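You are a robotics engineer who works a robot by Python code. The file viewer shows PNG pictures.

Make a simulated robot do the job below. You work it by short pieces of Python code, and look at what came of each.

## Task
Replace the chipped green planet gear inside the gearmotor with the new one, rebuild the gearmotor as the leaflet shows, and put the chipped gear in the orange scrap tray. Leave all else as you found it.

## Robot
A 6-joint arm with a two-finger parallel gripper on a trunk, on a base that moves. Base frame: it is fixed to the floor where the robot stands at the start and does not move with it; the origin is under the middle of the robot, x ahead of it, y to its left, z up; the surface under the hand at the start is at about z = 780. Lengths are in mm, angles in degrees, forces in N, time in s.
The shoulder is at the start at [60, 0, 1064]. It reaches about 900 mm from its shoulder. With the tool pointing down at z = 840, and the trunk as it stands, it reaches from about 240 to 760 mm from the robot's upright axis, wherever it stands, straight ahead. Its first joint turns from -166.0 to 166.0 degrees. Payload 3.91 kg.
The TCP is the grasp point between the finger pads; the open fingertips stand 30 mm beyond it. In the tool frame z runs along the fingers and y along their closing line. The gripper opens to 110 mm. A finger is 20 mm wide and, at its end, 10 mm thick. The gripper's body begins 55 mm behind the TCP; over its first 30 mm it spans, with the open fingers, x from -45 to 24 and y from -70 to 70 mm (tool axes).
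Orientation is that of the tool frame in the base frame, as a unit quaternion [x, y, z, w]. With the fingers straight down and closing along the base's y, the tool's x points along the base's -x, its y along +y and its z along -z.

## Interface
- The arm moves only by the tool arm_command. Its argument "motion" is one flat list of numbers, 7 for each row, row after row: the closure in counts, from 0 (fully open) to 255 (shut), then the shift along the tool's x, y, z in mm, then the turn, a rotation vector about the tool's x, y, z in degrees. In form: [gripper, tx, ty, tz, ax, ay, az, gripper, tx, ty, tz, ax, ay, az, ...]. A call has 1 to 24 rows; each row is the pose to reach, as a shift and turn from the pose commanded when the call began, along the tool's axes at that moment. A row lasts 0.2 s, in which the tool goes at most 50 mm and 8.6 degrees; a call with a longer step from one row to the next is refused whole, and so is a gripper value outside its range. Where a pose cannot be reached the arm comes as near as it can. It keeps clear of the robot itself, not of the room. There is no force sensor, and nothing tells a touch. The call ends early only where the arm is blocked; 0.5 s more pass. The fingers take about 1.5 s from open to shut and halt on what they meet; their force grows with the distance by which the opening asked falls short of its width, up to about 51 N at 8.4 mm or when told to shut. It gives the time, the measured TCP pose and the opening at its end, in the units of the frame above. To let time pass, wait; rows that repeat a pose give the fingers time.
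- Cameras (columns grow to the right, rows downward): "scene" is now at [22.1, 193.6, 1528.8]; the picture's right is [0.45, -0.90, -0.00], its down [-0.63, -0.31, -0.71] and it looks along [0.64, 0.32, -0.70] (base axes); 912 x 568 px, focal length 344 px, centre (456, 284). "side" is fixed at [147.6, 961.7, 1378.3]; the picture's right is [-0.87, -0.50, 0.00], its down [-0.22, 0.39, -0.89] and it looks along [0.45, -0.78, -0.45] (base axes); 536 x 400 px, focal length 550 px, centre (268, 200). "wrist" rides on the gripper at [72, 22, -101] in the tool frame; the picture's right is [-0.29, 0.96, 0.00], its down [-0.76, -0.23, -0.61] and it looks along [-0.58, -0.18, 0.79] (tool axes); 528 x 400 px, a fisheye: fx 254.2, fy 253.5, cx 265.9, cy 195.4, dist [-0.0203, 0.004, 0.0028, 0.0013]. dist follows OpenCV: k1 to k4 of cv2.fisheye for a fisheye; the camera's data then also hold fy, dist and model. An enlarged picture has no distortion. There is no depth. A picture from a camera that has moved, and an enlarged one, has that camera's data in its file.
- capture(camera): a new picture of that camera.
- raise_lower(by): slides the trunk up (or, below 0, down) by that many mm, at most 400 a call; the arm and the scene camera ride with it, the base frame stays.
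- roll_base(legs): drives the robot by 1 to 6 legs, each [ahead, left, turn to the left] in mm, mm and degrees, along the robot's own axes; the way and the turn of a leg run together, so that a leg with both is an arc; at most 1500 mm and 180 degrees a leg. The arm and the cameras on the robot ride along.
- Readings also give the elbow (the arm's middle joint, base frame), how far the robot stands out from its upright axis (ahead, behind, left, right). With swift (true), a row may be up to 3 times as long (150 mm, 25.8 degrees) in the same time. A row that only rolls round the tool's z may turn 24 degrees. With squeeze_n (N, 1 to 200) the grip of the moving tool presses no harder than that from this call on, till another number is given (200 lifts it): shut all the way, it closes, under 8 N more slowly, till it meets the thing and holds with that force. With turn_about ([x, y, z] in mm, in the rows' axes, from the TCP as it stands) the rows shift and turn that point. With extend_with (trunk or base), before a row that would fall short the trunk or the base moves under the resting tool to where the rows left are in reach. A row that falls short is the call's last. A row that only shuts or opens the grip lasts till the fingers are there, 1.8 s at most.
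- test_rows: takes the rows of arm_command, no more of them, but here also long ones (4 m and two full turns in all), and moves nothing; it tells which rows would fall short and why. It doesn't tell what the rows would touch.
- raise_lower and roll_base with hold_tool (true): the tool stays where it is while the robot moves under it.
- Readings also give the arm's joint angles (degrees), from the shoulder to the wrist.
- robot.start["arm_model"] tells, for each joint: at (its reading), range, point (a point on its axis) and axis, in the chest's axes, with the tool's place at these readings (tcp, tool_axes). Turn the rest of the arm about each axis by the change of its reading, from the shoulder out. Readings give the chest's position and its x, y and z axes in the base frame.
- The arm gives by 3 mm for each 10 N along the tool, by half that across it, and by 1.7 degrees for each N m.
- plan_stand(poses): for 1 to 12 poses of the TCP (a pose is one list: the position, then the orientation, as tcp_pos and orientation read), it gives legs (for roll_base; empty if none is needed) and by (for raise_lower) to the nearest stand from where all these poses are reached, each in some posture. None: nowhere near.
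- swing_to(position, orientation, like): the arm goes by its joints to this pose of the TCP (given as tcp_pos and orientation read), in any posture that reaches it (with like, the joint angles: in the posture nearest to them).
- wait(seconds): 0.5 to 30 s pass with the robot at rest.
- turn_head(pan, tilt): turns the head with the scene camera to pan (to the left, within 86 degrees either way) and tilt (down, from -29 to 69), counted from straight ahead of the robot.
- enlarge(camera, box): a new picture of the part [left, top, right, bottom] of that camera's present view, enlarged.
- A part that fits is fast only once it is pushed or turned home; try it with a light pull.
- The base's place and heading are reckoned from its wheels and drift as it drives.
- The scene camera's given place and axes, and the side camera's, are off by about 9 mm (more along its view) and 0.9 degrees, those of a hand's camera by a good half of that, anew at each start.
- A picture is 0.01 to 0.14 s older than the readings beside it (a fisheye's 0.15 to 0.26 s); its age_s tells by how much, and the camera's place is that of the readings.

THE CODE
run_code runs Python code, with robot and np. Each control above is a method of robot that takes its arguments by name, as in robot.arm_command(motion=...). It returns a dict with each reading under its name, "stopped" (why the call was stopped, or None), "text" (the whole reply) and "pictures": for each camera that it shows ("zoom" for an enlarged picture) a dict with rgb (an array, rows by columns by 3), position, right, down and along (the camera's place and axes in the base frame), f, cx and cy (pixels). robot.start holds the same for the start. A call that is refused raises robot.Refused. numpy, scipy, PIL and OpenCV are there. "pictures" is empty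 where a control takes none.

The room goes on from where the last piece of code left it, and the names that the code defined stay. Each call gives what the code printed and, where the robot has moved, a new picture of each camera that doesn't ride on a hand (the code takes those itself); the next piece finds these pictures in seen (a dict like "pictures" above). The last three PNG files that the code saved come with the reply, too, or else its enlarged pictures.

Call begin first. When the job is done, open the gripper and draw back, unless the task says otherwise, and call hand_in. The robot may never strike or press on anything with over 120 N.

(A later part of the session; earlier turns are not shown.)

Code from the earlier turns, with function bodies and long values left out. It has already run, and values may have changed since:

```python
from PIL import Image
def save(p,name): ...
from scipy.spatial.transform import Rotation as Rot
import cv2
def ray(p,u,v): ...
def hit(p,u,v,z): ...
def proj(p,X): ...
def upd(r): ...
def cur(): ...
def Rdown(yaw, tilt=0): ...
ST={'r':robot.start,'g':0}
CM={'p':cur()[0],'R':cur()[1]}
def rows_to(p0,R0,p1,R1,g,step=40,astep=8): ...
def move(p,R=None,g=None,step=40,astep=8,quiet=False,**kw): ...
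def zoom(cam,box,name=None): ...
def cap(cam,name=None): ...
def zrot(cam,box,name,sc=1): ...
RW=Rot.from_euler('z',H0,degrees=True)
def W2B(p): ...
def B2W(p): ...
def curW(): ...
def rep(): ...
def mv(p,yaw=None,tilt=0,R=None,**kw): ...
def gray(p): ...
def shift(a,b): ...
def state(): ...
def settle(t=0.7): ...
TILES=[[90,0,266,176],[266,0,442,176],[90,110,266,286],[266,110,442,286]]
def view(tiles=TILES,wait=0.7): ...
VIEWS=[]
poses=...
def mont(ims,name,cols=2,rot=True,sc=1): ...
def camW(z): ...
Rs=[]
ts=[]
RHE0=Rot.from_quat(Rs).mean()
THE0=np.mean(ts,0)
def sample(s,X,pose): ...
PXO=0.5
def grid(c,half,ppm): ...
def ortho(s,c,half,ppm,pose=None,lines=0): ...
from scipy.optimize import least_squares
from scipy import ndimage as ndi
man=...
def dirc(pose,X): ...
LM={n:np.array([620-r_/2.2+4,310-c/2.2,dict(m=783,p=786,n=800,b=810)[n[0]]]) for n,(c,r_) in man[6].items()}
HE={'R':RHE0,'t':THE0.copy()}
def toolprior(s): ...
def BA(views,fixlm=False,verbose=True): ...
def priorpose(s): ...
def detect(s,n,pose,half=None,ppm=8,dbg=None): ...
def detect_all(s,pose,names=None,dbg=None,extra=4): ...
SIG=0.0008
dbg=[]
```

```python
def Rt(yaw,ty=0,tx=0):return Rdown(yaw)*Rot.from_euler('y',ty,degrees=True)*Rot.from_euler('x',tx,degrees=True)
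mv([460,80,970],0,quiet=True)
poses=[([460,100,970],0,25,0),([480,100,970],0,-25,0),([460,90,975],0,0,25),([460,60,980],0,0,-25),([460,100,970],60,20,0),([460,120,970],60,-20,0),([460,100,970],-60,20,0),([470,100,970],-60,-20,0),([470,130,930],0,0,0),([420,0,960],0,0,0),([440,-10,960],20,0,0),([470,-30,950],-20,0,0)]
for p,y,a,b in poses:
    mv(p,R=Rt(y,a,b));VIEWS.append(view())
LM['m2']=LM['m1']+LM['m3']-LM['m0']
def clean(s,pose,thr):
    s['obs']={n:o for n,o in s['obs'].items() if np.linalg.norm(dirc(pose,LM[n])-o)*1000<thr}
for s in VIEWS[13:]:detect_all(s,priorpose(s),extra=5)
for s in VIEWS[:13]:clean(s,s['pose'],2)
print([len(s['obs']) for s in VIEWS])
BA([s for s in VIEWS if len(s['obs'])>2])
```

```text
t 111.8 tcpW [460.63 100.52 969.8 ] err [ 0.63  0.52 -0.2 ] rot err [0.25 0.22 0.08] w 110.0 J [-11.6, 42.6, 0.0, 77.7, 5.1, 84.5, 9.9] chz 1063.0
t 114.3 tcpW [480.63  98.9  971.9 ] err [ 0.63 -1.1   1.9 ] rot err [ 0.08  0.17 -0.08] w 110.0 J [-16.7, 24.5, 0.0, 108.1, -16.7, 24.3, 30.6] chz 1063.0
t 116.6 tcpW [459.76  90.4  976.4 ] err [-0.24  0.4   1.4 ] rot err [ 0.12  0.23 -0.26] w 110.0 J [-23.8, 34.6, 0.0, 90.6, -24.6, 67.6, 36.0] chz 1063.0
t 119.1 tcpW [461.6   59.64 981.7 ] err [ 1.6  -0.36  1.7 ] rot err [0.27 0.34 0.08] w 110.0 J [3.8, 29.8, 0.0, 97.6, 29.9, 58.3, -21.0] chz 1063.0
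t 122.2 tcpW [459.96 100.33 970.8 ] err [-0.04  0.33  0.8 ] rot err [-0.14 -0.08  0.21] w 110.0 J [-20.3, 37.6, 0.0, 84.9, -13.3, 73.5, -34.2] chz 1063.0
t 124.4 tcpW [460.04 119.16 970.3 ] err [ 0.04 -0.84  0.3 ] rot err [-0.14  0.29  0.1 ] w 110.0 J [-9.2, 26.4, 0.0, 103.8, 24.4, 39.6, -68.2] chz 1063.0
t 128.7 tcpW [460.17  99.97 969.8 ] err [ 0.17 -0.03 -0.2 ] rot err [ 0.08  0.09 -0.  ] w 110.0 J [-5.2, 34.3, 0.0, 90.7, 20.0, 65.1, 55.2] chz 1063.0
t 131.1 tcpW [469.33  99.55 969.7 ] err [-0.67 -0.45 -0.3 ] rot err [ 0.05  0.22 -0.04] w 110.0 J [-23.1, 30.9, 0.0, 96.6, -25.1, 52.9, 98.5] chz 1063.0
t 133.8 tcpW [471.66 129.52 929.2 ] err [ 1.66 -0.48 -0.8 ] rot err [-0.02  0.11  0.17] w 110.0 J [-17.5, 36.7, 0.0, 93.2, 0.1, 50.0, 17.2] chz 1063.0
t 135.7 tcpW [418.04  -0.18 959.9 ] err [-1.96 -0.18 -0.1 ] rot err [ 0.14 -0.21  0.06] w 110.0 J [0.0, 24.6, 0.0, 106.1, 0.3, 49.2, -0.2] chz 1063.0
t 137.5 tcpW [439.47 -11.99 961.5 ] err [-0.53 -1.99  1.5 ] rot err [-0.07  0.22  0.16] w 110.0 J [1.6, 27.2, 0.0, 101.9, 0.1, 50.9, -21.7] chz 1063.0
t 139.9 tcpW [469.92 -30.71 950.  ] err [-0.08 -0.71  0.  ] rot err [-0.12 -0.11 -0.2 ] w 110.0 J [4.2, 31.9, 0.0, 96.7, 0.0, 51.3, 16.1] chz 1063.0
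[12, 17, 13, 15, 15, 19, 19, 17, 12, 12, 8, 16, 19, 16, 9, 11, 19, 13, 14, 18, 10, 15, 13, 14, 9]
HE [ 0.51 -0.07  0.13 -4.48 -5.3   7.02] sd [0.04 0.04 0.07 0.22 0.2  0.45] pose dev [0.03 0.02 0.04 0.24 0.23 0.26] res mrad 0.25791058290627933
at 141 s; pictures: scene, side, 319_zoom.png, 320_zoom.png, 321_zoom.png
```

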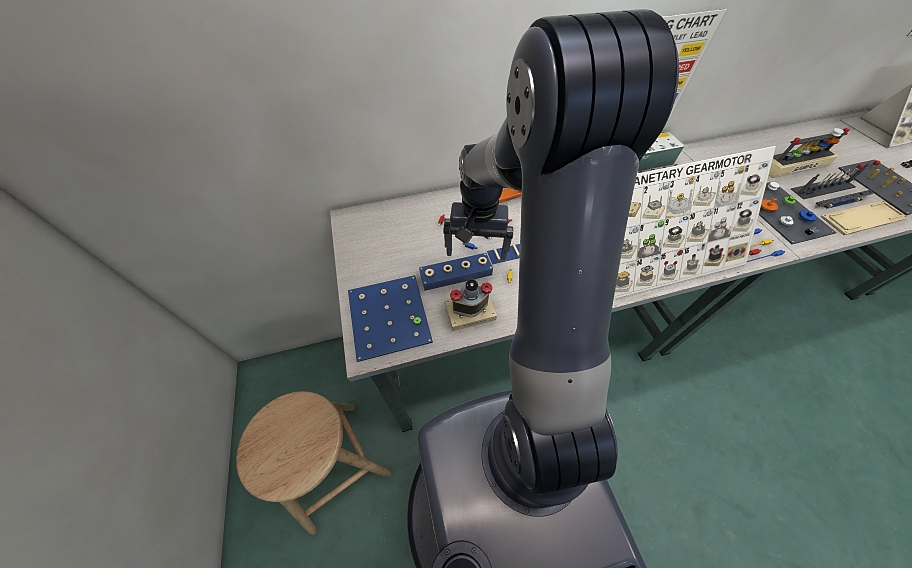

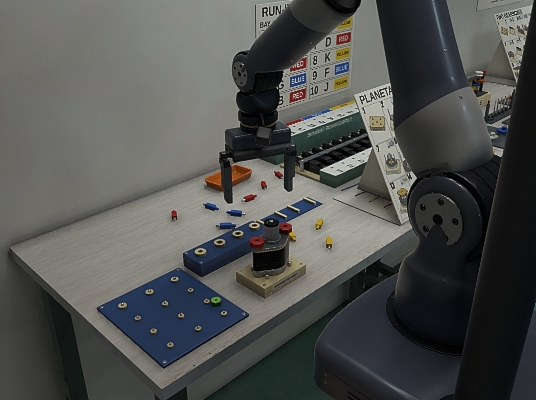

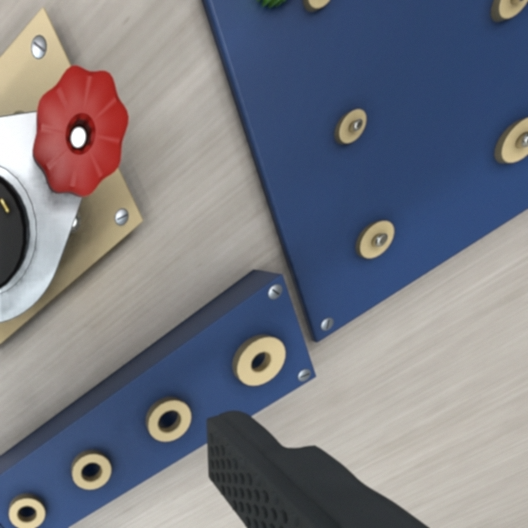

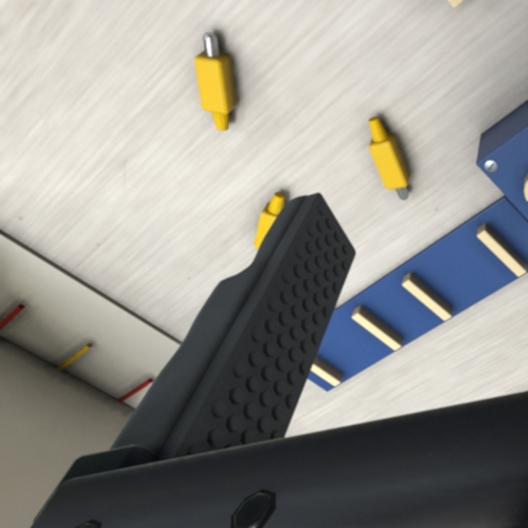

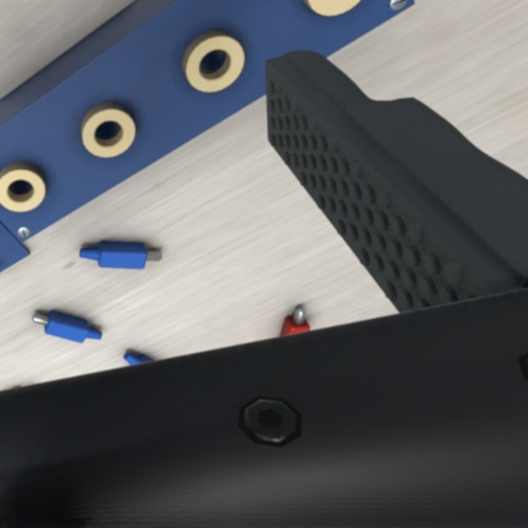

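```python
for s in VIEWS:
    detect_all(s,s['pose'],extra=3);clean(s,s['pose'],2.5)
SIG=0.0004;BA(VIEWS)
for s in VIEWS:clean(s,s['pose'],1.2)
BA(VIEWS)
for n in sorted(LM):print(n,LM[n])
def toolpose(s):
    Rc,tc=s['pose'];R=Rc*HE['R'].inv();return tc-R.apply(HE['t']),R
print('true-cmd',np.mean([toolpose(s)[0]-s['cp'] for s in VIEWS],0),np.std([toolpose(s)[0]-s['cp'] for s in VIEWS],0))
print('rot',np.mean([(toolpose(s)[1]*s['cR'].inv()).as_rotvec(degrees=True) for s in VIEWS],0))
def pz(z,Y):
    Y=np.atleast_2d(Y);return np.c_[z['cx']+z['f']*Y[:,0]/Y[:,2],z['cy']+z['f']*Y[:,1]/Y[:,2]]-PXO
def t2c(X):return HE['R'].inv().apply(np.array(X,float)-HE['t'])
def poly(im,P,col=(255,0,255),closed=True,sc=1):
    cv2.polylines(im,[np.round(((P+.5)*sc-.5)*16).astype(np.int32)],closed,col,1,cv2.LINE_AA,4)
def fingerfig(boxes,w,name):
    ims=[]
    for b in boxes:
        z=zoom('wrist',b);im=np.clip(255*(z['rgb']/255.)**0.6,0,255).astype(np.uint8).copy()
        for sg in (1,-1):
            poly(im,pz(z,t2c([[10,sg*w/2,-20],[10,sg*w/2,30],[-10,sg*w/2,30],[-10,sg*w/2,-20]])),closed=False)
        ims.append(im)
    mont(ims,name)
fingerfig([[345,95,433,183],[130,150,218,238]],110,'a.png')
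```

```text
HE [ 0.5  -0.11  0.15 -4.36 -5.35  7.3 ] sd [0.02 0.03 0.07 0.17 0.16 0.42] pose dev [0.04 0.03 0.04 0.29 0.23 0.32] res mrad 0.17404417407344774
HE [ 0.5  -0.11  0.15 -4.35 -5.34  7.31] sd [0.02 0.03 0.07 0.17 0.16 0.42] pose dev [0.04 0.03 0.04 0.29 0.23 0.31] res mrad 0.16848739914188593
b0 [502.38  87.73 809.6 ]
b1 [504.7  -85.89 809.57]
b2 [548.36  88.39 809.73]
b3 [550.65 -85.27 809.8 ]
m0 [357.29 110.64 785.13]
m1 [355.64 272.21 786.39]
m2 [546.36 272.03 788.7 ]
m3 [543.   113.26 785.71]
n0 [375.21  45.11 801.45]
n1 [376.52 -50.74 801.19]
n2 [437.11  45.9  801.42]
n3 [438.35 -49.8  801.66]
p00 [377.97 137.06 789.7 ]
p01 [377.23 191.99 789.54]
p02 [376.45 246.91 789.31]
p10 [423.92 137.7  789.56]
p11 [423.16 192.6  789.58]
p12 [422.41 247.55 789.32]
p20 [469.84 138.27 789.57]
p21 [469.11 193.24 789.37]
p22 [468.36 248.24 789.09]
p30 [517.82 138.93 789.6 ]
p31 [517.11 193.86 789.29]
p32 [516.34 248.81 789.1 ]
true-cmd [ 0.02 -0.24  0.29] [0.58 0.54 0.67]
rot [0.02 0.08 0.02]
at 141 s; pictures: a.png
```

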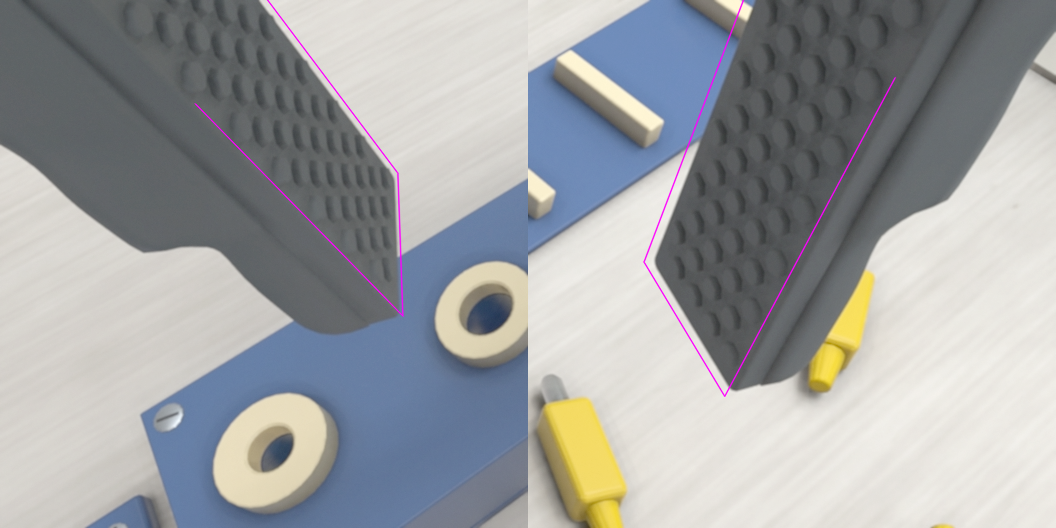

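```python
def gcount(w):return int(np.clip(round(255*(1-w/110)),0,255))
def grip(w=None,g=None,n=3,**kw):
    if g is None:g=gcount(w)
    r=upd(robot.arm_command(motion=[float(x) for x in [g,0,0,0,0,0,0]*n],**kw));ST['g']=g
    if r['stopped']:print('STOPPED',r['stopped'])
    return r['gripper_width']
def fish(Y):
    Y=np.atleast_2d(Y);r_=np.hypot(Y[:,0],Y[:,1]);th=np.arctan2(r_,Y[:,2]);k=[-0.0203,0.004,0.0028,0.0013]
    td=th*(1+k[0]*th**2+k[1]*th**4+k[2]*th**6+k[3]*th**8);s_=td/np.maximum(r_,1e-9)
    return np.c_[265.9+254.2*s_*Y[:,0],195.4+253.5*s_*Y[:,1]]
def boxat(Y,size=88):
    c=fish(Y)[0];l=int(np.clip(c[0]-size/2,0,528-size));t=int(np.clip(c[1]-size/2,0,400-size));return [l,t,l+size,t+size]
mv([470,60,950],0)
ims=[]
for wd in (40,20,8,0):
    w_=grip(wd);settle();w_=ST['r']['gripper_width'];print(wd,w_)
    z=zoom('wrist',boxat(t2c([0,0,25]),100));im=np.clip(255*(z['rgb']/255.)**0.6,0,255).astype(np.uint8).copy()
    for sg in (1,-1):
        poly(im,pz(z,t2c([[10,sg*w_/2,-20],[10,sg*w_/2,30],[-10,sg*w_/2,30],[-10,sg*w_/2,-20]])),closed=False)
    ims.append(im)
mont(ims,'a.png')
```

```text
t 141.7 tcpW [470.71  60.87 949.7 ] err [ 0.71  0.87 -0.3 ] rot err [ 0.2   0.26 -0.07] w 110.0 J [-8.3, 32.7, 0.0, 95.3, 0.3, 52.2, 8.2] chz 1063.0
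40 40.3
20 20.2
8 8.8
0 0.0
at 150 s; pictures: scene, side, a.png
```

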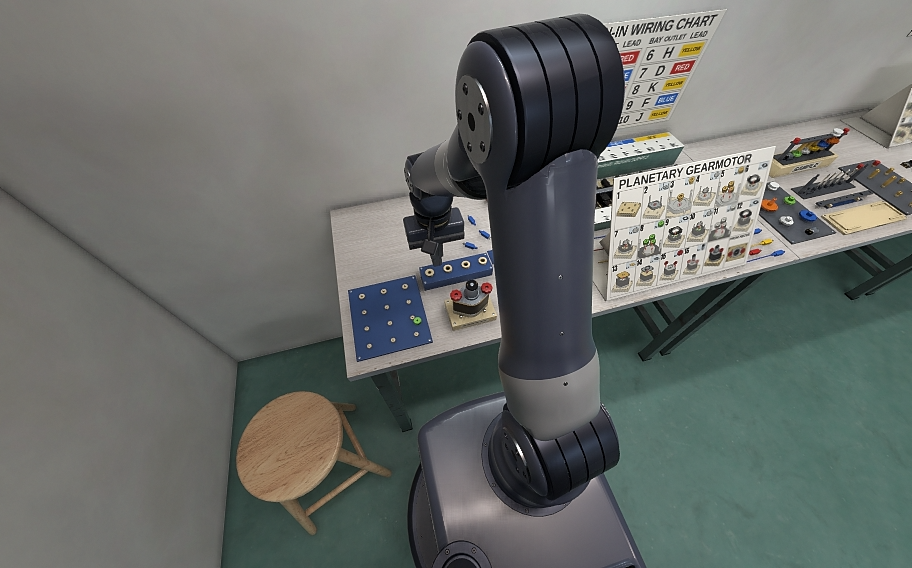

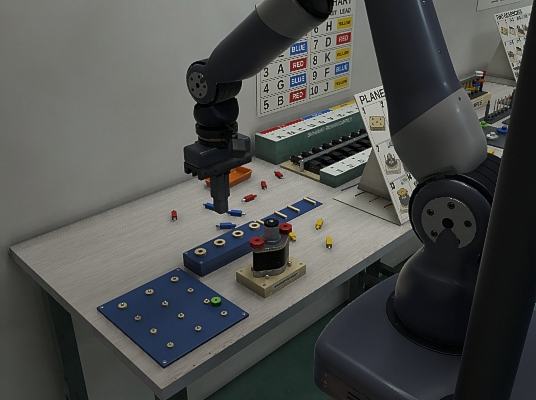

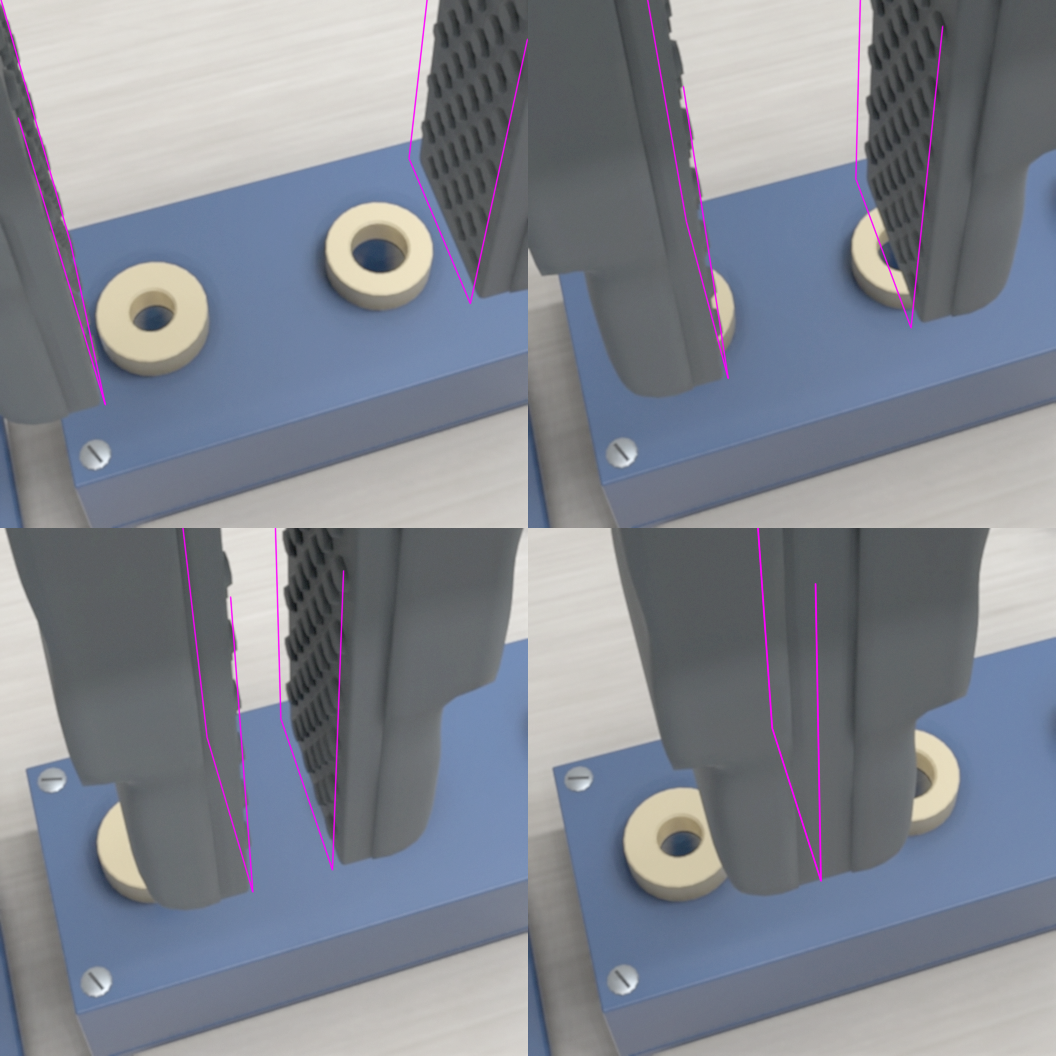

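```python
def tri(obs):
    A=np.zeros((3,3));b=np.zeros(3)
    for o,d in obs:
        d=d/np.linalg.norm(d);M=np.eye(3)-np.outer(d,d);A+=M;b+=M@o
    return np.linalg.solve(A,b)
def o2ray(s,c,half,ppm,col,row):
    if np.isscalar(half):half=(half,half)
    X=np.array([c[0]+half[0]-row/ppm,c[1]+half[1]-col/ppm,c[2]]);return s['pose'][1],X-s['pose'][1]
ims=[ortho(VIEWS[k],[407,-2,865],(45,65),4,lines=10) for k in (0,2,6,10,22,9)]
mont(ims,'a.png',cols=2,rot=False)
for k in (0,2,6,10,22,9):print(k,VIEWS[k]['pose'][1])
```

```text
0 [ 352.2    -4.89 1064.08]
2 [ 403.03   -3.96 1054.37]
6 [ 404.69  -48.17 1063.84]
10 [ 445.8   107.19 1053.52]
22 [ 350.93   15.88 1053.44]
9 [ 398.14   95.61 1064.23]
at 150 s; pictures: a.png
```

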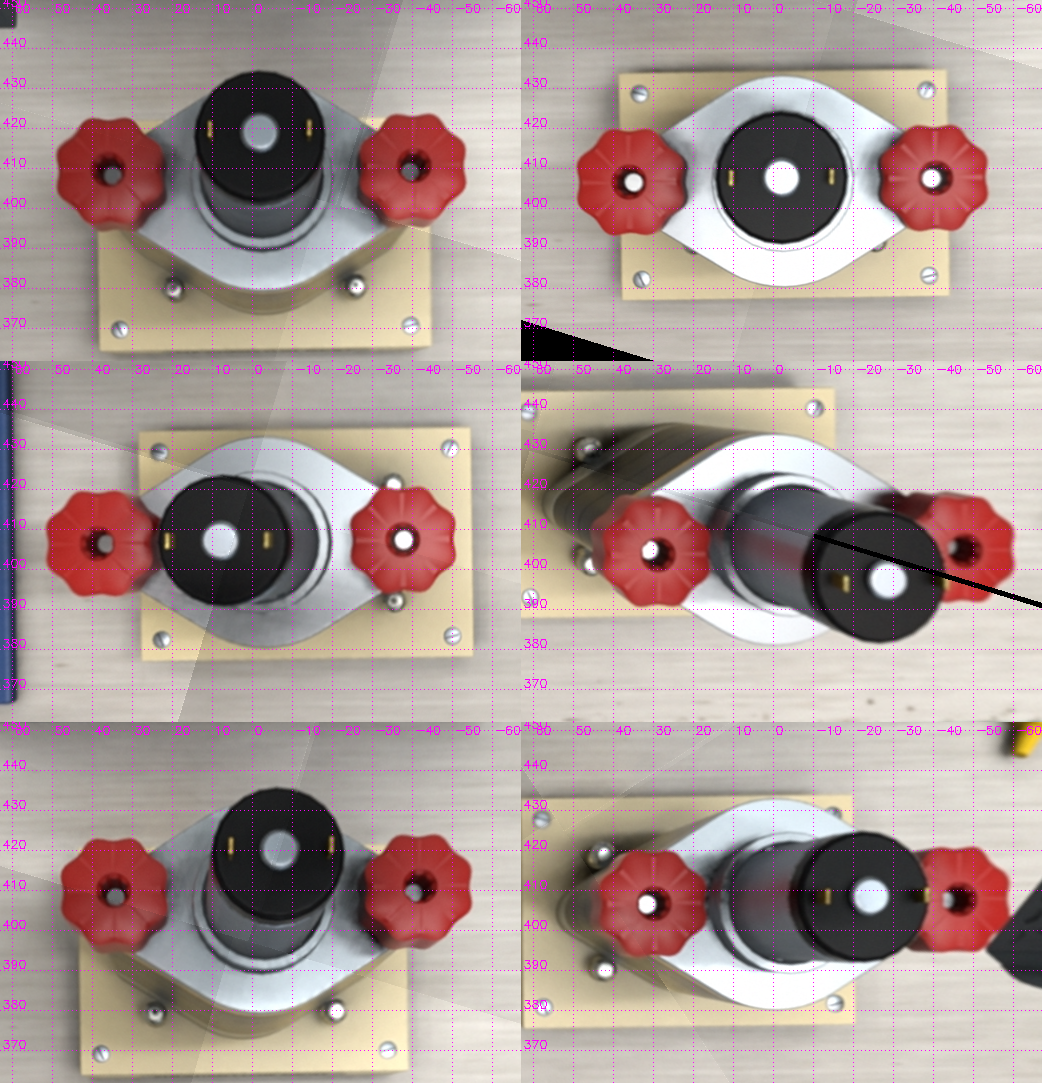

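```python
ks=(0,2,6,10,22,9)
def triM(pts,ks=ks,c=[407,-2,865],half=(45,65),ppm=4,W=521,H=361,cols=2,V=None):
    V=V or VIEWS;ob=[]
    for i,(k,p) in enumerate(zip(ks,pts)):
        if p is None:continue
        ob.append(o2ray(V[k],c,half,ppm,p[0]-i%cols*W,p[1]-i//cols*H))
    return tri(ob)
print('motor boss',triM([(260,131),(782,177),(220,540),(888,580),(280,849),(870,896)]))
print('stud L',triM([(113,175),(633,183),(105,544),(651,551),(115,897),(647,904)]))
print('stud R',triM([(411,171),(932,178),(403,540),None,(413,893),None]))
print('nut L hole',triM([(110,172),(632,181),(99,543),(657,553),(113,894),(654,903)]))
print('nut R hole',triM([(413,168),(934,177),(403,539),(963,548),(419,890),(961,899)]))
print('term L',triM([(210,129),(731,178),(167,541),(846,583),(231,847),(828,897)]))
def fitcircle(views,c,r,search=1.2,free=(1,1,1,1),arc=None,sign=0,iters=2,ch=None,thr=6,dbg=None,ppm=20):
    x0=np.array([c[0],c[1],c[2],r],float);fr=np.array(free,bool);x=x0.copy()
    for it in range(iters):
        rays=[]
        for s in views:
            a=np.radians(np.arange(0,360,4.) if arc is None else (arc(s) if callable(arc) else arc))
            rr=x[3]+np.arange(-search,search+1e-6,1/ppm)
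            X=np.stack([x[0]+np.outer(np.cos(a),rr),x[1]+np.outer(np.sin(a),rr),np.full((len(a),len(rr)),x[2])],-1)
            im=sample(s,X,s['pose']).astype(float);okk=(im.max(-1)>0).all(1)
            q=im.mean(-1) if ch is None else im@np.array(ch)
            g=ndi.gaussian_filter1d(q,0.12*ppm,axis=1,order=1,mode='nearest')*ppm
            g=np.abs(g) if sign==0 else g*sign
            j=g.argmax(1);okk&=(g.max(1)>thr)&(j>1)&(j<len(rr)-2)
            for i in np.where(okk)[0]:rays.append((s['pose'][1],X[i,j[i]]-s['pose'][1]))
        O=np.array([a for a,b in rays]);D=np.array([b for a,b in rays])
        def f(y):
            xx=x.copy();xx[fr]=y;P=O+D*((xx[2]-O[:,2])/D[:,2])[:,None]
            return np.hypot(P[:,0]-xx[0],P[:,1]-xx[1])-xx[3]
        sol=least_squares(f,x[fr],loss='cauchy',f_scale=0.1);x[fr]=sol.x;search=max(0.6,search*0.6)
    return x,float(np.median(np.abs(sol.fun))),len(rays)
zoom('side',[228,208,318,275],'a.png')
zoom('side',[150,205,300,317],'b.png')
zoom('side',[150,275,240,342],'c.png')
```

```text
motor boss [406.77  -2.45 901.56]
stud L [406.15  33.55 872.15]
stud R [407.2  -38.3  872.06]
nut L hole [406.24  33.41 875.4 ]
nut R hole [407.19 -38.46 875.91]
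term L [406.5    7.54 903.79]
at 150 s; pictures: a.png, b.png, c.png
```

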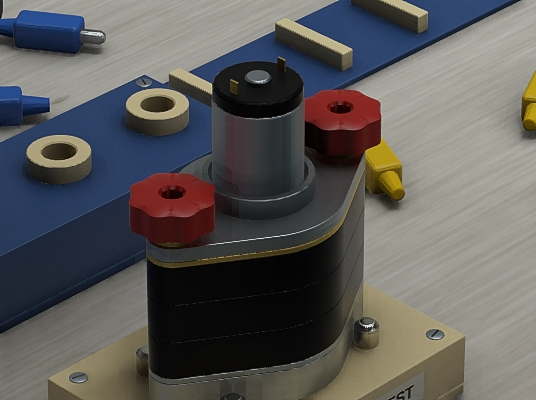

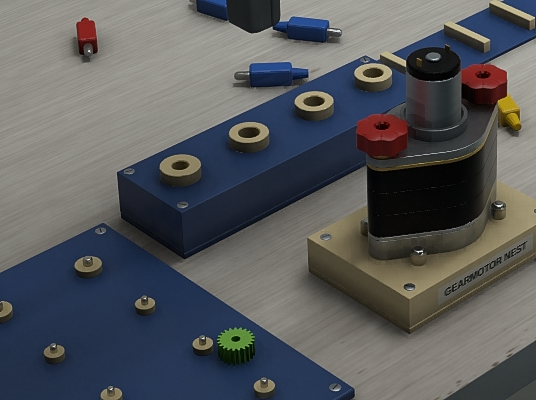

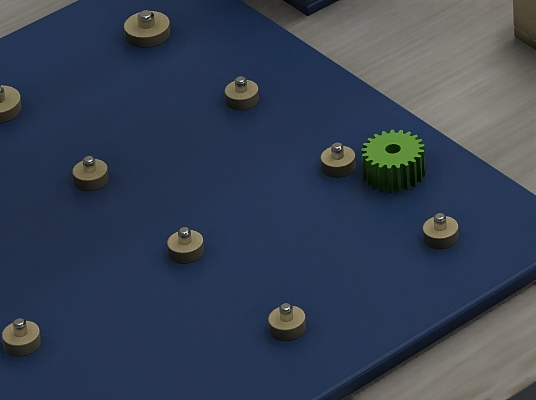

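```python
mv([560,0,900],0,g=0);s1=view();mv([520,-20,900],0);s2=view();mv([560,-120,880],0);s3=view();mv([590,-180,880],0);s4=view();mv([520,-130,900],0);s5=view()
def localize(s,names=None,verbose=False,extra=3.5):
    R,p=toolprior(s);pose=priorpose(s)
    detect_all(s,pose,names=names,extra=extra);clean(s,pose,14)
    def mk(e):
        Rt_=Rot.from_rotvec(e[:3],degrees=True)*R;return Rt_*HE['R'],p+e[3:]+Rt_.apply(HE['t'])
    def f(e):
        ps=mk(e);res=[e[:3]/0.06,e[3:]/0.4]
        for n,o in s['obs'].items():res.append((dirc(ps,LM[n])-o)*np.linalg.norm(LM[n]-ps[1])/(0.06 if n[0]=='n' else 0.1))
        return np.concatenate(res)
    sol=least_squares(f,np.zeros(6),loss='soft_l1',f_scale=1.5);s['pose']=mk(sol.x)
    if verbose:print('loc',list(s['obs']),'tool',toolpose(s)[0],'true-cmd',toolpose(s)[0]-s['cp'],'res',np.round([np.linalg.norm(dirc(s['pose'],LM[n])-o)*np.linalg.norm(LM[n]-s['pose'][1]) for n,o in s['obs'].items()],2))
    return s
LM.pop('m2',None)
for s in (s1,s2,s3,s4,s5):localize(s,verbose=True)
Image.fromarray(np.vstack([ortho(s1,[526,0,815],(35,110),5,lines=10),ortho(s2,[526,0,815],(35,110),5,lines=10)])).save('a.png')
Image.fromarray(np.vstack([ortho(s,[555,-220,790],(35,130),4,lines=10) for s in (s3,s4,s5)])).save('b.png')
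```

```text
t 151.4 tcpW [561.55   0.62 899.6 ] err [ 1.55  0.62 -0.4 ] rot err [0.23 0.03 0.06] w 110.1 J [0.1, 47.9, 0.0, 78.6, 0.3, 53.5, -0.2] chz 1063.0
t 153.6 tcpW [518.87 -20.08 898.1 ] err [-1.13 -0.08 -1.9 ] rot err [0.23 0.03 0.06] w 110.1 J [2.5, 43.5, 0.0, 87.9, 0.4, 48.7, -2.6] chz 1063.0
t 155.5 tcpW [ 560.79 -120.46  879.7 ] err [ 0.79 -0.46 -0.3 ] rot err [0.32 0.16 0.06] w 110.1 J [13.6, 51.7, 0.0, 75.5, 0.4, 52.9, -13.8] chz 1063.0
t 157.1 tcpW [ 589.56 -180.29  879.6 ] err [-0.44 -0.29 -0.4 ] rot err [0.31 0.27 0.17] w 110.1 J [18.8, 57.2, 0.0, 64.3, 0.4, 58.7, -19.0] chz 1062.9
t 158.8 tcpW [ 519.93 -129.94  899.9 ] err [-0.07  0.06 -0.1 ] rot err [0.23 0.03 0.06] w 110.1 J [15.8, 45.3, 0.0, 83.9, 0.3, 50.8, -15.9] chz 1062.9
loc ['m3', 'n3', 'b0', 'b3', 'p30'] tool [560.96   0.34 899.97] true-cmd [ 0.96  0.34 -0.03] res [0.05 0.01 0.03 0.03 0.06]
loc ['m3', 'n2', 'b0', 'b1', 'b3', 'p20', 'p30'] tool [519.15 -19.47 898.36] true-cmd [-0.85  0.53 -1.64] res [0.23 0.03 0.06 0.07 0.12 0.21 0.12]
loc [] tool [ 560.45 -120.48  880.14] true-cmd [ 0.45 -0.48  0.14] res []
loc ['b3'] tool [ 589.   -179.93  880.03] true-cmd [-1.    0.07  0.03] res [0.04]
loc ['n3'] tool [ 519.87 -130.35  899.86] true-cmd [-0.13 -0.35 -0.14] res [0.]
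at 159 s; pictures: scene, side, a.png, b.png
```

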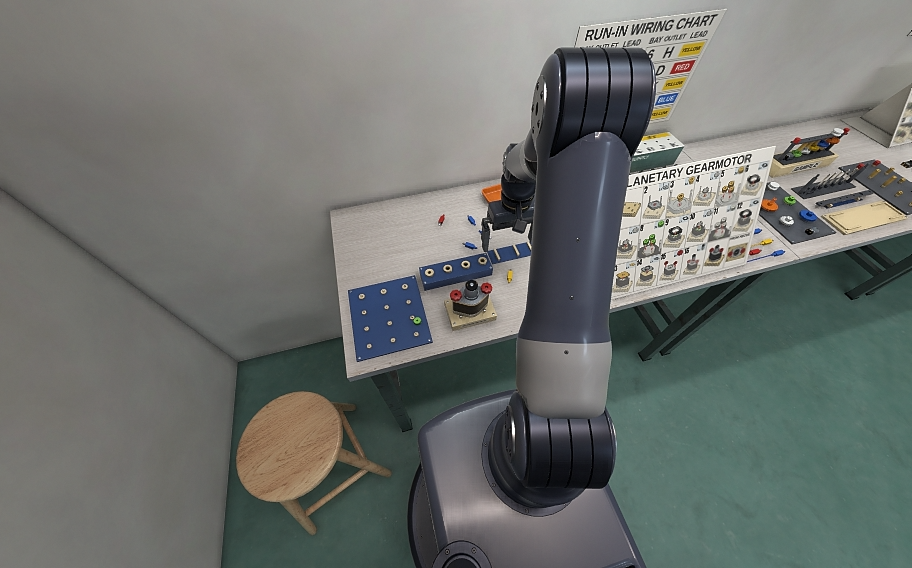

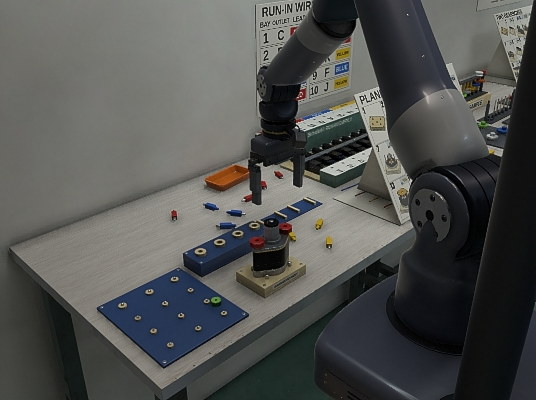

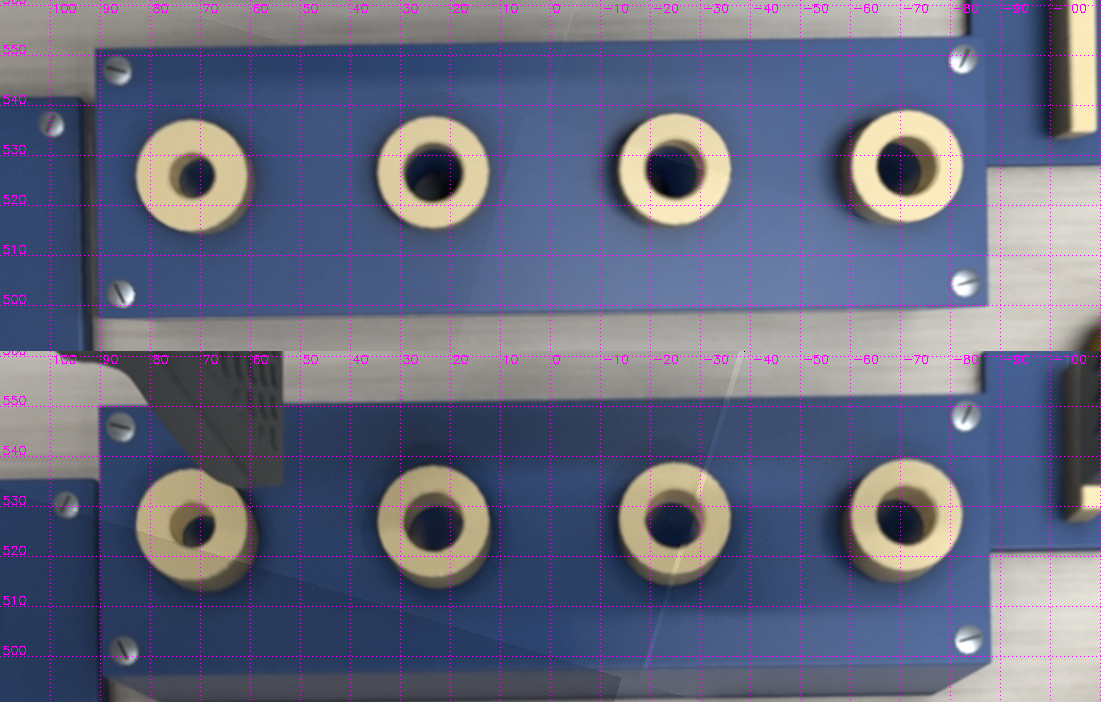

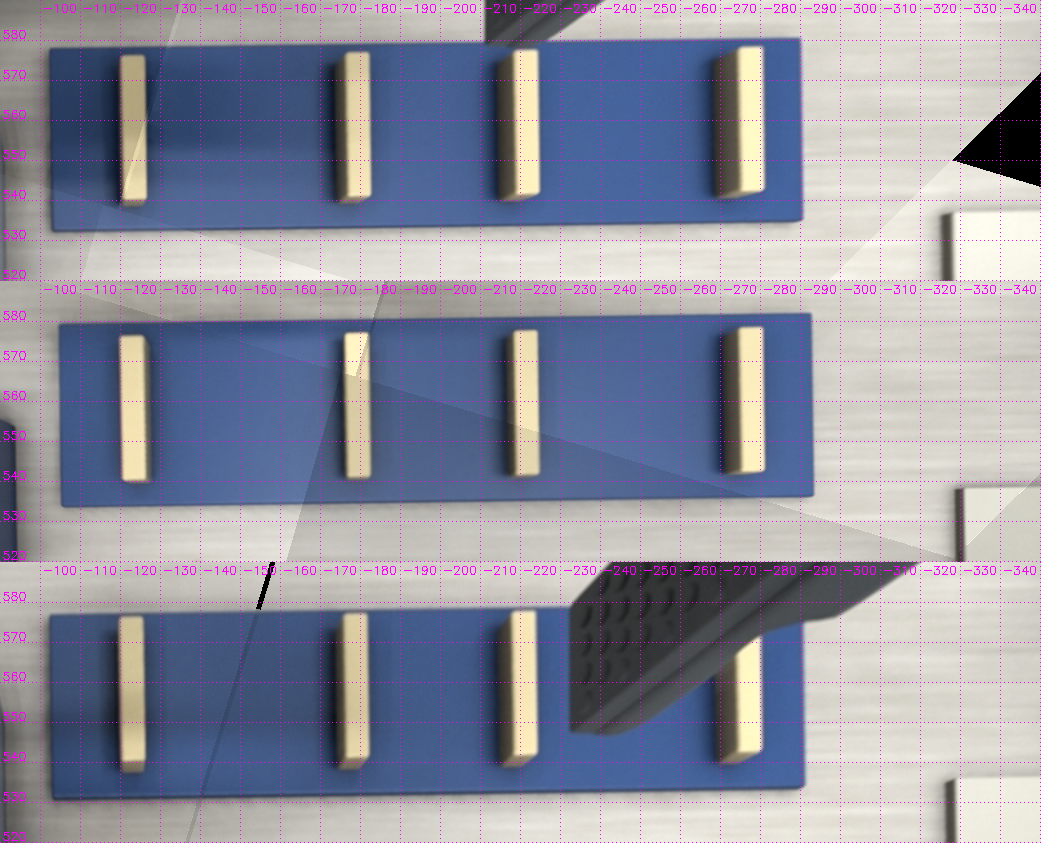

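```python
SV=[s1,s2]+[VIEWS[k] for k in (2,6,8,12,24,23)]
SOCK=[]
for c in [(525.9,71.7),(526.6,23.6),(527.2,-24.7),(527.8,-71)]:
    a=fitcircle(SV,(*c,815),11.2,sign=-1,ch=(1,0,0),thr=40);
    b=fitcircle(SV,a[0][:3],5.8 if c[1]<50 else 4.5,sign=1,ch=(1,0,0),thr=30,free=(0,0,0,1));print(a,b);SOCK.append(a[0][:3])
YAW=0.78
def look(verbose=True,wait=0.6,tiles=TILES,extra=[]):
    s=view(tiles=list(tiles),wait=wait)
    s['z']+= [zoom('wrist',b) for b in extra]
    localize(s,verbose=False);p,R=toolpose(s);s['tp']=p;s['tR']=R
    if verbose:
        res=[np.linalg.norm(dirc(s['pose'],LM[n])-o)*np.linalg.norm(LM[n]-s['pose'][1]) for n,o in s['obs'].items()]
        print('true',p,'-cmd',p-s['cp'],'rot',(R*s['cR'].inv()).as_rotvec(degrees=True),'w',s['w'],'nlm',len(res),'maxres %.2f'%max(res+[0]))
    return s
C0=np.array([406.7,-2.4])
mv([500,-20,960],YAW,quiet=True);grip(38);mv([*C0,960]);mv([*C0,925],step=15)
s=look(extra=[boxat(t2c([0,0,30]),130)])
mont([s['z'][-1]['rgb']],'a.png',cols=1,sc=1.5)
zoom('side',[228,188,318,255],'b.png')
```

```text
(array([525.77,  71.24, 816.39,  11.07]), 0.0815391214850969, 678) (array([525.77,  71.24, 816.39,   4.43]), 0.11862011446568932, 683)
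(array([526.44,  23.28, 816.37,  11.05]), 0.07492063383573377, 720) (array([526.44,  23.28, 816.37,   5.85]), 0.12432907304718022, 720)
(array([527.06, -24.67, 816.42,  11.05]), 0.0773806314441341, 715) (array([527.06, -24.67, 816.42,   5.83]), 0.0751788221919023, 717)
(array([527.62, -70.62, 816.49,  11.05]), 0.07589325625549126, 630) (array([527.62, -70.62, 816.49,   5.85]), 0.07930020583217967, 630)
t 163.3 tcpW [406.76  -2.54 961.2 ] err [ 0.06 -0.14  1.2 ] rot err [-0.  -0.   0.2] w 38.9 J [0.2, 23.1, 0.0, 108.2, 0.0, 48.7, -1.1] chz 1062.9
t 164.2 tcpW [407.31  -3.01 926.2 ] err [ 0.61 -0.61  1.2 ] rot err [0.08 0.24 0.07] w 38.9 J [0.4, 27.9, 0.0, 109.6, 0.1, 42.6, -1.3] chz 1062.9
true [406.64  -2.8  925.89] -cmd [-0.06 -0.4   0.89] rot [0.1  0.1  0.15] w 38.9 nlm 13 maxres 0.32
at 165 s; pictures: scene, side, a.png, b.png
```

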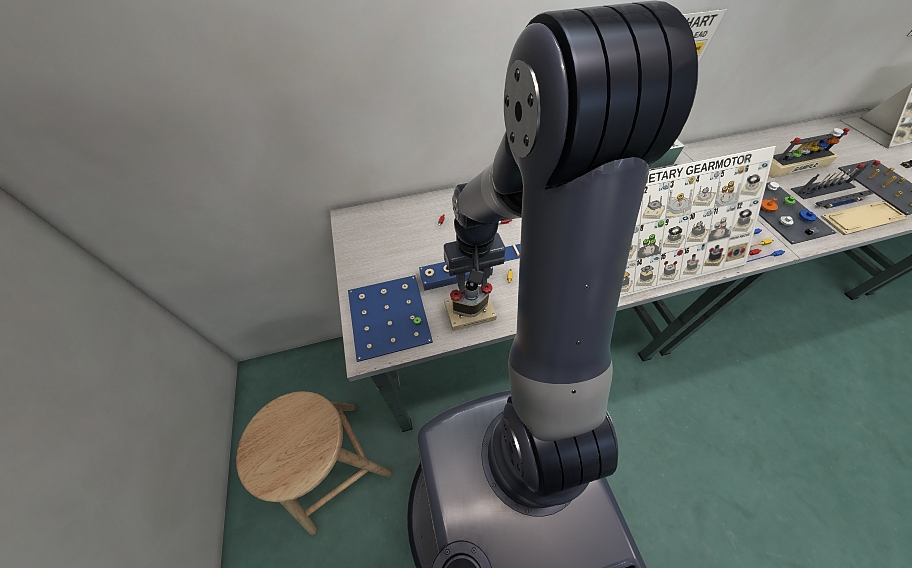

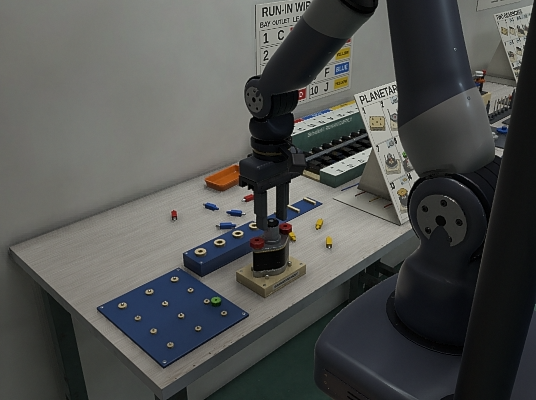

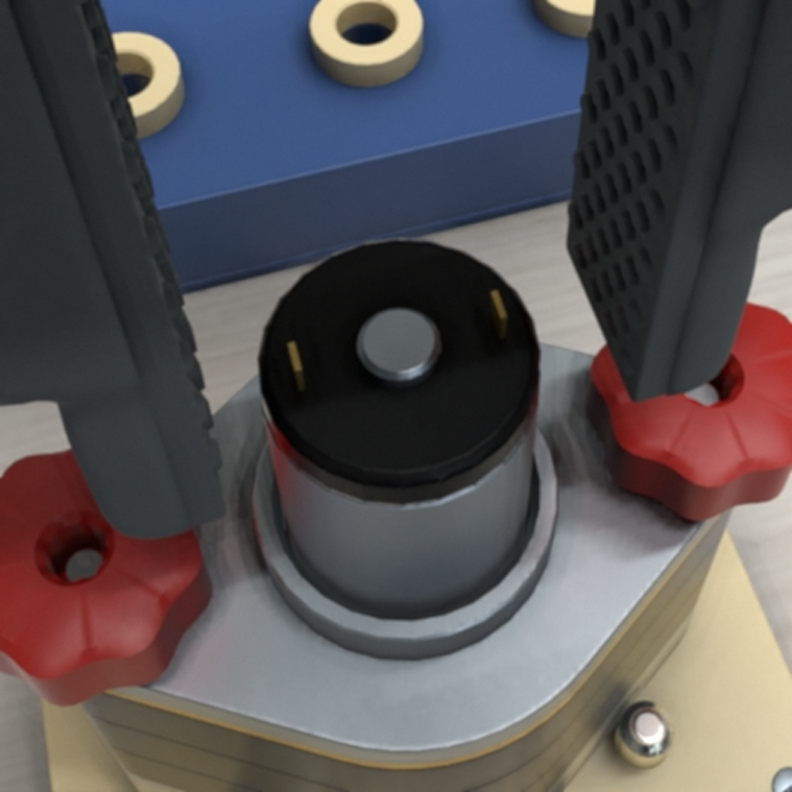

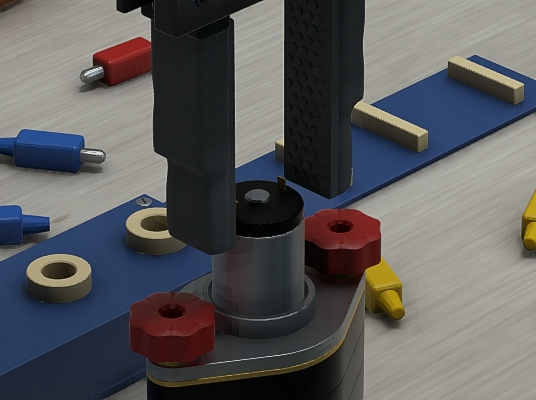

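```python
SB=[228,208,318,275]
REF={'side':zoom('side',SB),'side2':zoom('side',[228,235,318,302]),'wrist':s}
print(fitcircle([VIEWS[k] for k in (0,2,6,10,22,9)]+[s],(*C0,901.5),3.5,search=1.0,sign=-1,thr=40))
mv([*C0,911.5],step=8)
s=look()
print(grip(g=255,squeeze_n=15))
sg=look(extra=[boxat(t2c([0,0,30]),130)])
mv([*C0,915.5],step=2)
s=look(extra=[boxat(t2c([0,0,30]),130)])
mont([sg['z'][-1]['rgb'],s['z'][-1]['rgb']],'a.png')
mont([REF['side']['rgb'],zoom('side',SB)['rgb']],'b.png',rot=False)
```

```text
(array([406.71,  -2.43, 901.74,   3.42]), 0.08622700095986868, 618)
t 165.4 tcpW [406.69  -2.67 912.4 ] err [-0.01 -0.27  0.9 ] rot err [0.08 0.24 0.07] w 38.9 J [0.3, 29.9, 0.0, 110.1, 0.1, 40.2, -1.3] chz 1062.9
true [406.73  -2.44 911.55] -cmd [ 0.03 -0.04  0.05] rot [0.13 0.12 0.14] w 38.9 nlm 12 maxres 0.32
27.3
true [406.77  -2.87 911.58] -cmd [ 0.07 -0.47  0.08] rot [0.11 0.14 0.15] w 27.3 nlm 12 maxres 0.38
t 169.1 tcpW [407.61  -1.89 913.2 ] err [ 0.91  0.51 -2.3 ] rot err [-0.05  0.34  0.07] w 27.3 J [0.2, 29.8, 0.0, 109.8, -0.1, 40.6, -1.0] chz 1062.9
true [407.45  -2.26 913.42] -cmd [ 0.75  0.14 -2.08] rot [0.03 0.23 0.15] w 27.3 nlm 12 maxres 0.43
at 170 s; pictures: scene, side, a.png, b.png
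```

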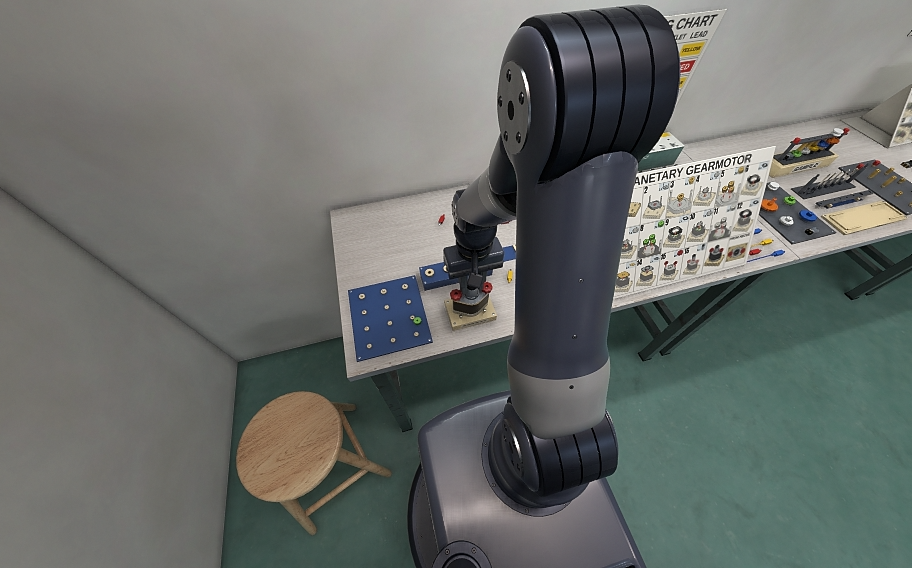

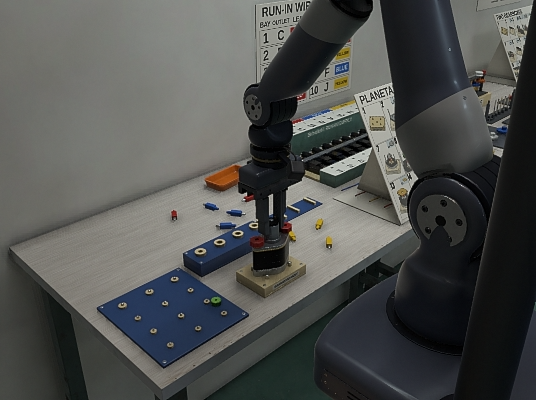

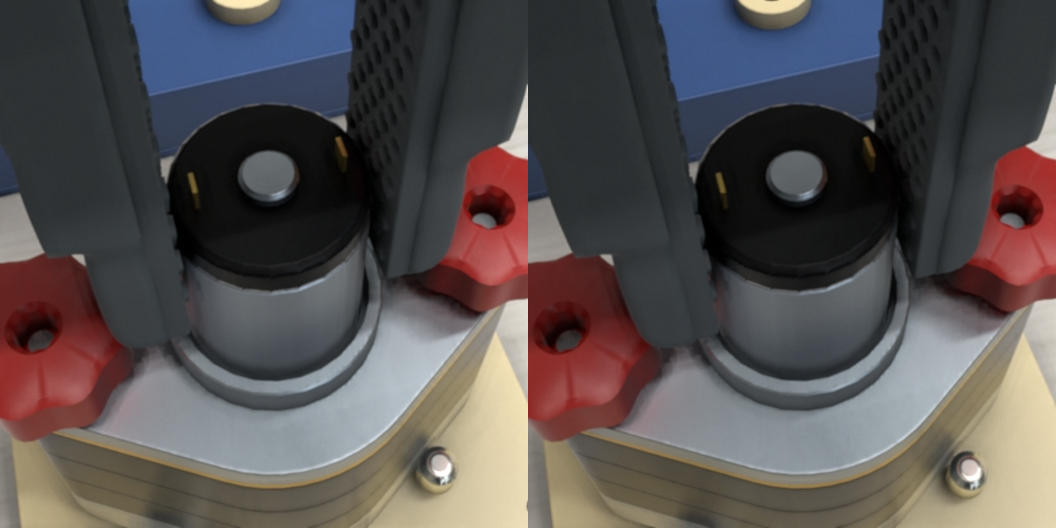

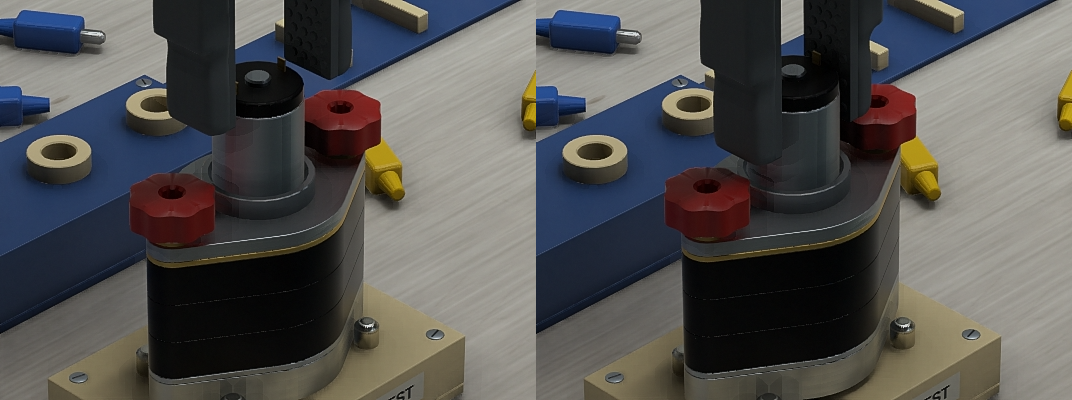

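```python
mv([*C0,911.3],step=2)
s=look()
print(grip(38))
mv([*C0,990])
mv([400,-330,1040],YAW)
settle()
w=cap('wrist','w.png')
```

```text
t 170.5 tcpW [407.35  -2.79 912.8 ] err [ 0.65 -0.39  1.5 ] rot err [-0.05  0.34  0.07] w 27.3 J [0.1, 30.1, 0.0, 109.9, -0.1, 40.3, -0.9] chz 1063.1
true [407.    -2.18 911.55] -cmd [0.3  0.22 0.25] rot [0.04 0.27 0.15] w 27.3 nlm 12 maxres 0.41
38.4
t 173.0 tcpW [405.65  -1.92 990.9 ] err [-1.05  0.48  0.9 ] rot err [-0.05  0.34  0.09] w 38.4 J [0.0, 19.4, 0.0, 106.1, -0.1, 54.7, -0.8] chz 1062.9
t 176.1 tcpW [ 401.8  -329.13 1040.1 ] err [1.8  0.87 0.1 ] rot err [ 0.13 -0.1   0.2 ] w 38.4 J [43.9, 32.3, 0.0, 77.7, 0.2, 70.0, -44.8] chz 1063.4
at 177 s; pictures: scene, side, w.png
```

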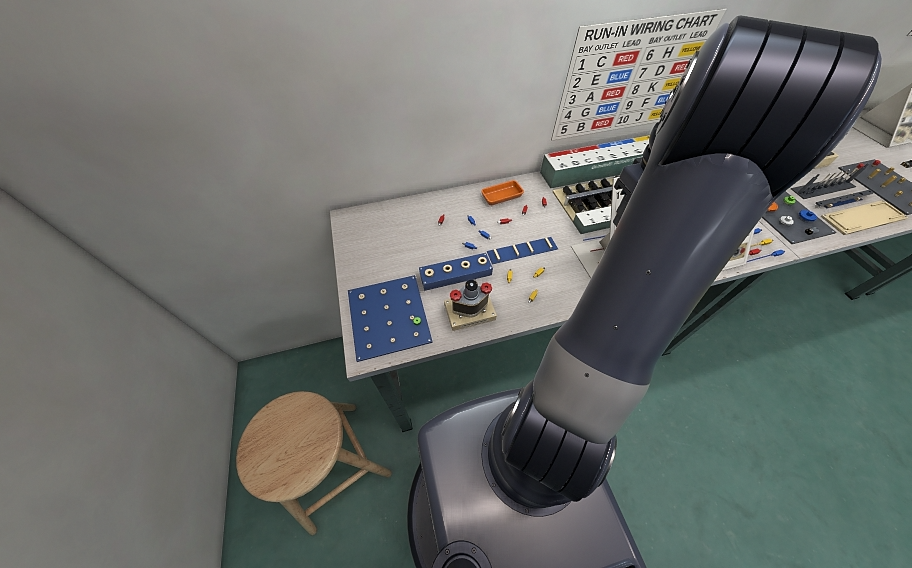

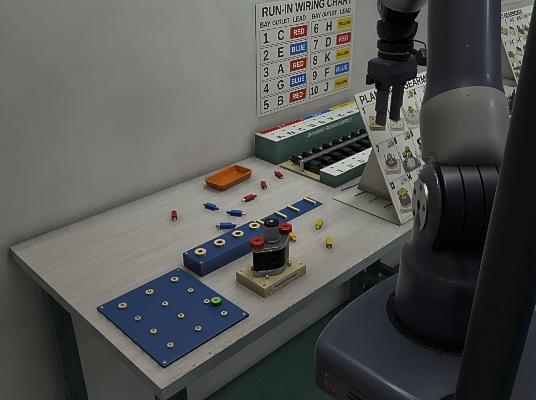

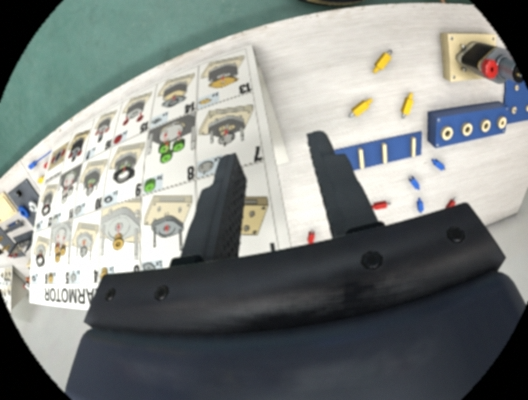

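```python
REF['side']=zoom('side',SB);REF['side2']=zoom('side',[228,235,318,302])
grip(110)
mv([335,-500,1040],0);mv([335,-500,900],0,step=25);settle()
w=cap('wrist','w.png')
s=view(wait=0);s['pose']=priorpose(s)
mont([z['rgb'] for z in s['z']][::-1],'a.png')
```

```text
t 180.1 tcpW [ 334.34 -501.72 1037.7 ] err [-0.66 -1.72 -2.3 ] rot err [0.2  0.26 0.17] w 109.9 J [61.1, 47.0, 0.0, 53.3, -0.1, 79.8, -61.1] chz 1063.4
t 181.8 tcpW [ 336.12 -500.28  900.2 ] err [ 1.12 -0.28  0.2 ] rot err [0.2  0.26 0.04] w 109.9 J [60.9, 56.5, 0.0, 61.2, -0.2, 62.3, -60.8] chz 1063.5
at 182 s; pictures: scene, side, w.png, a.png
```

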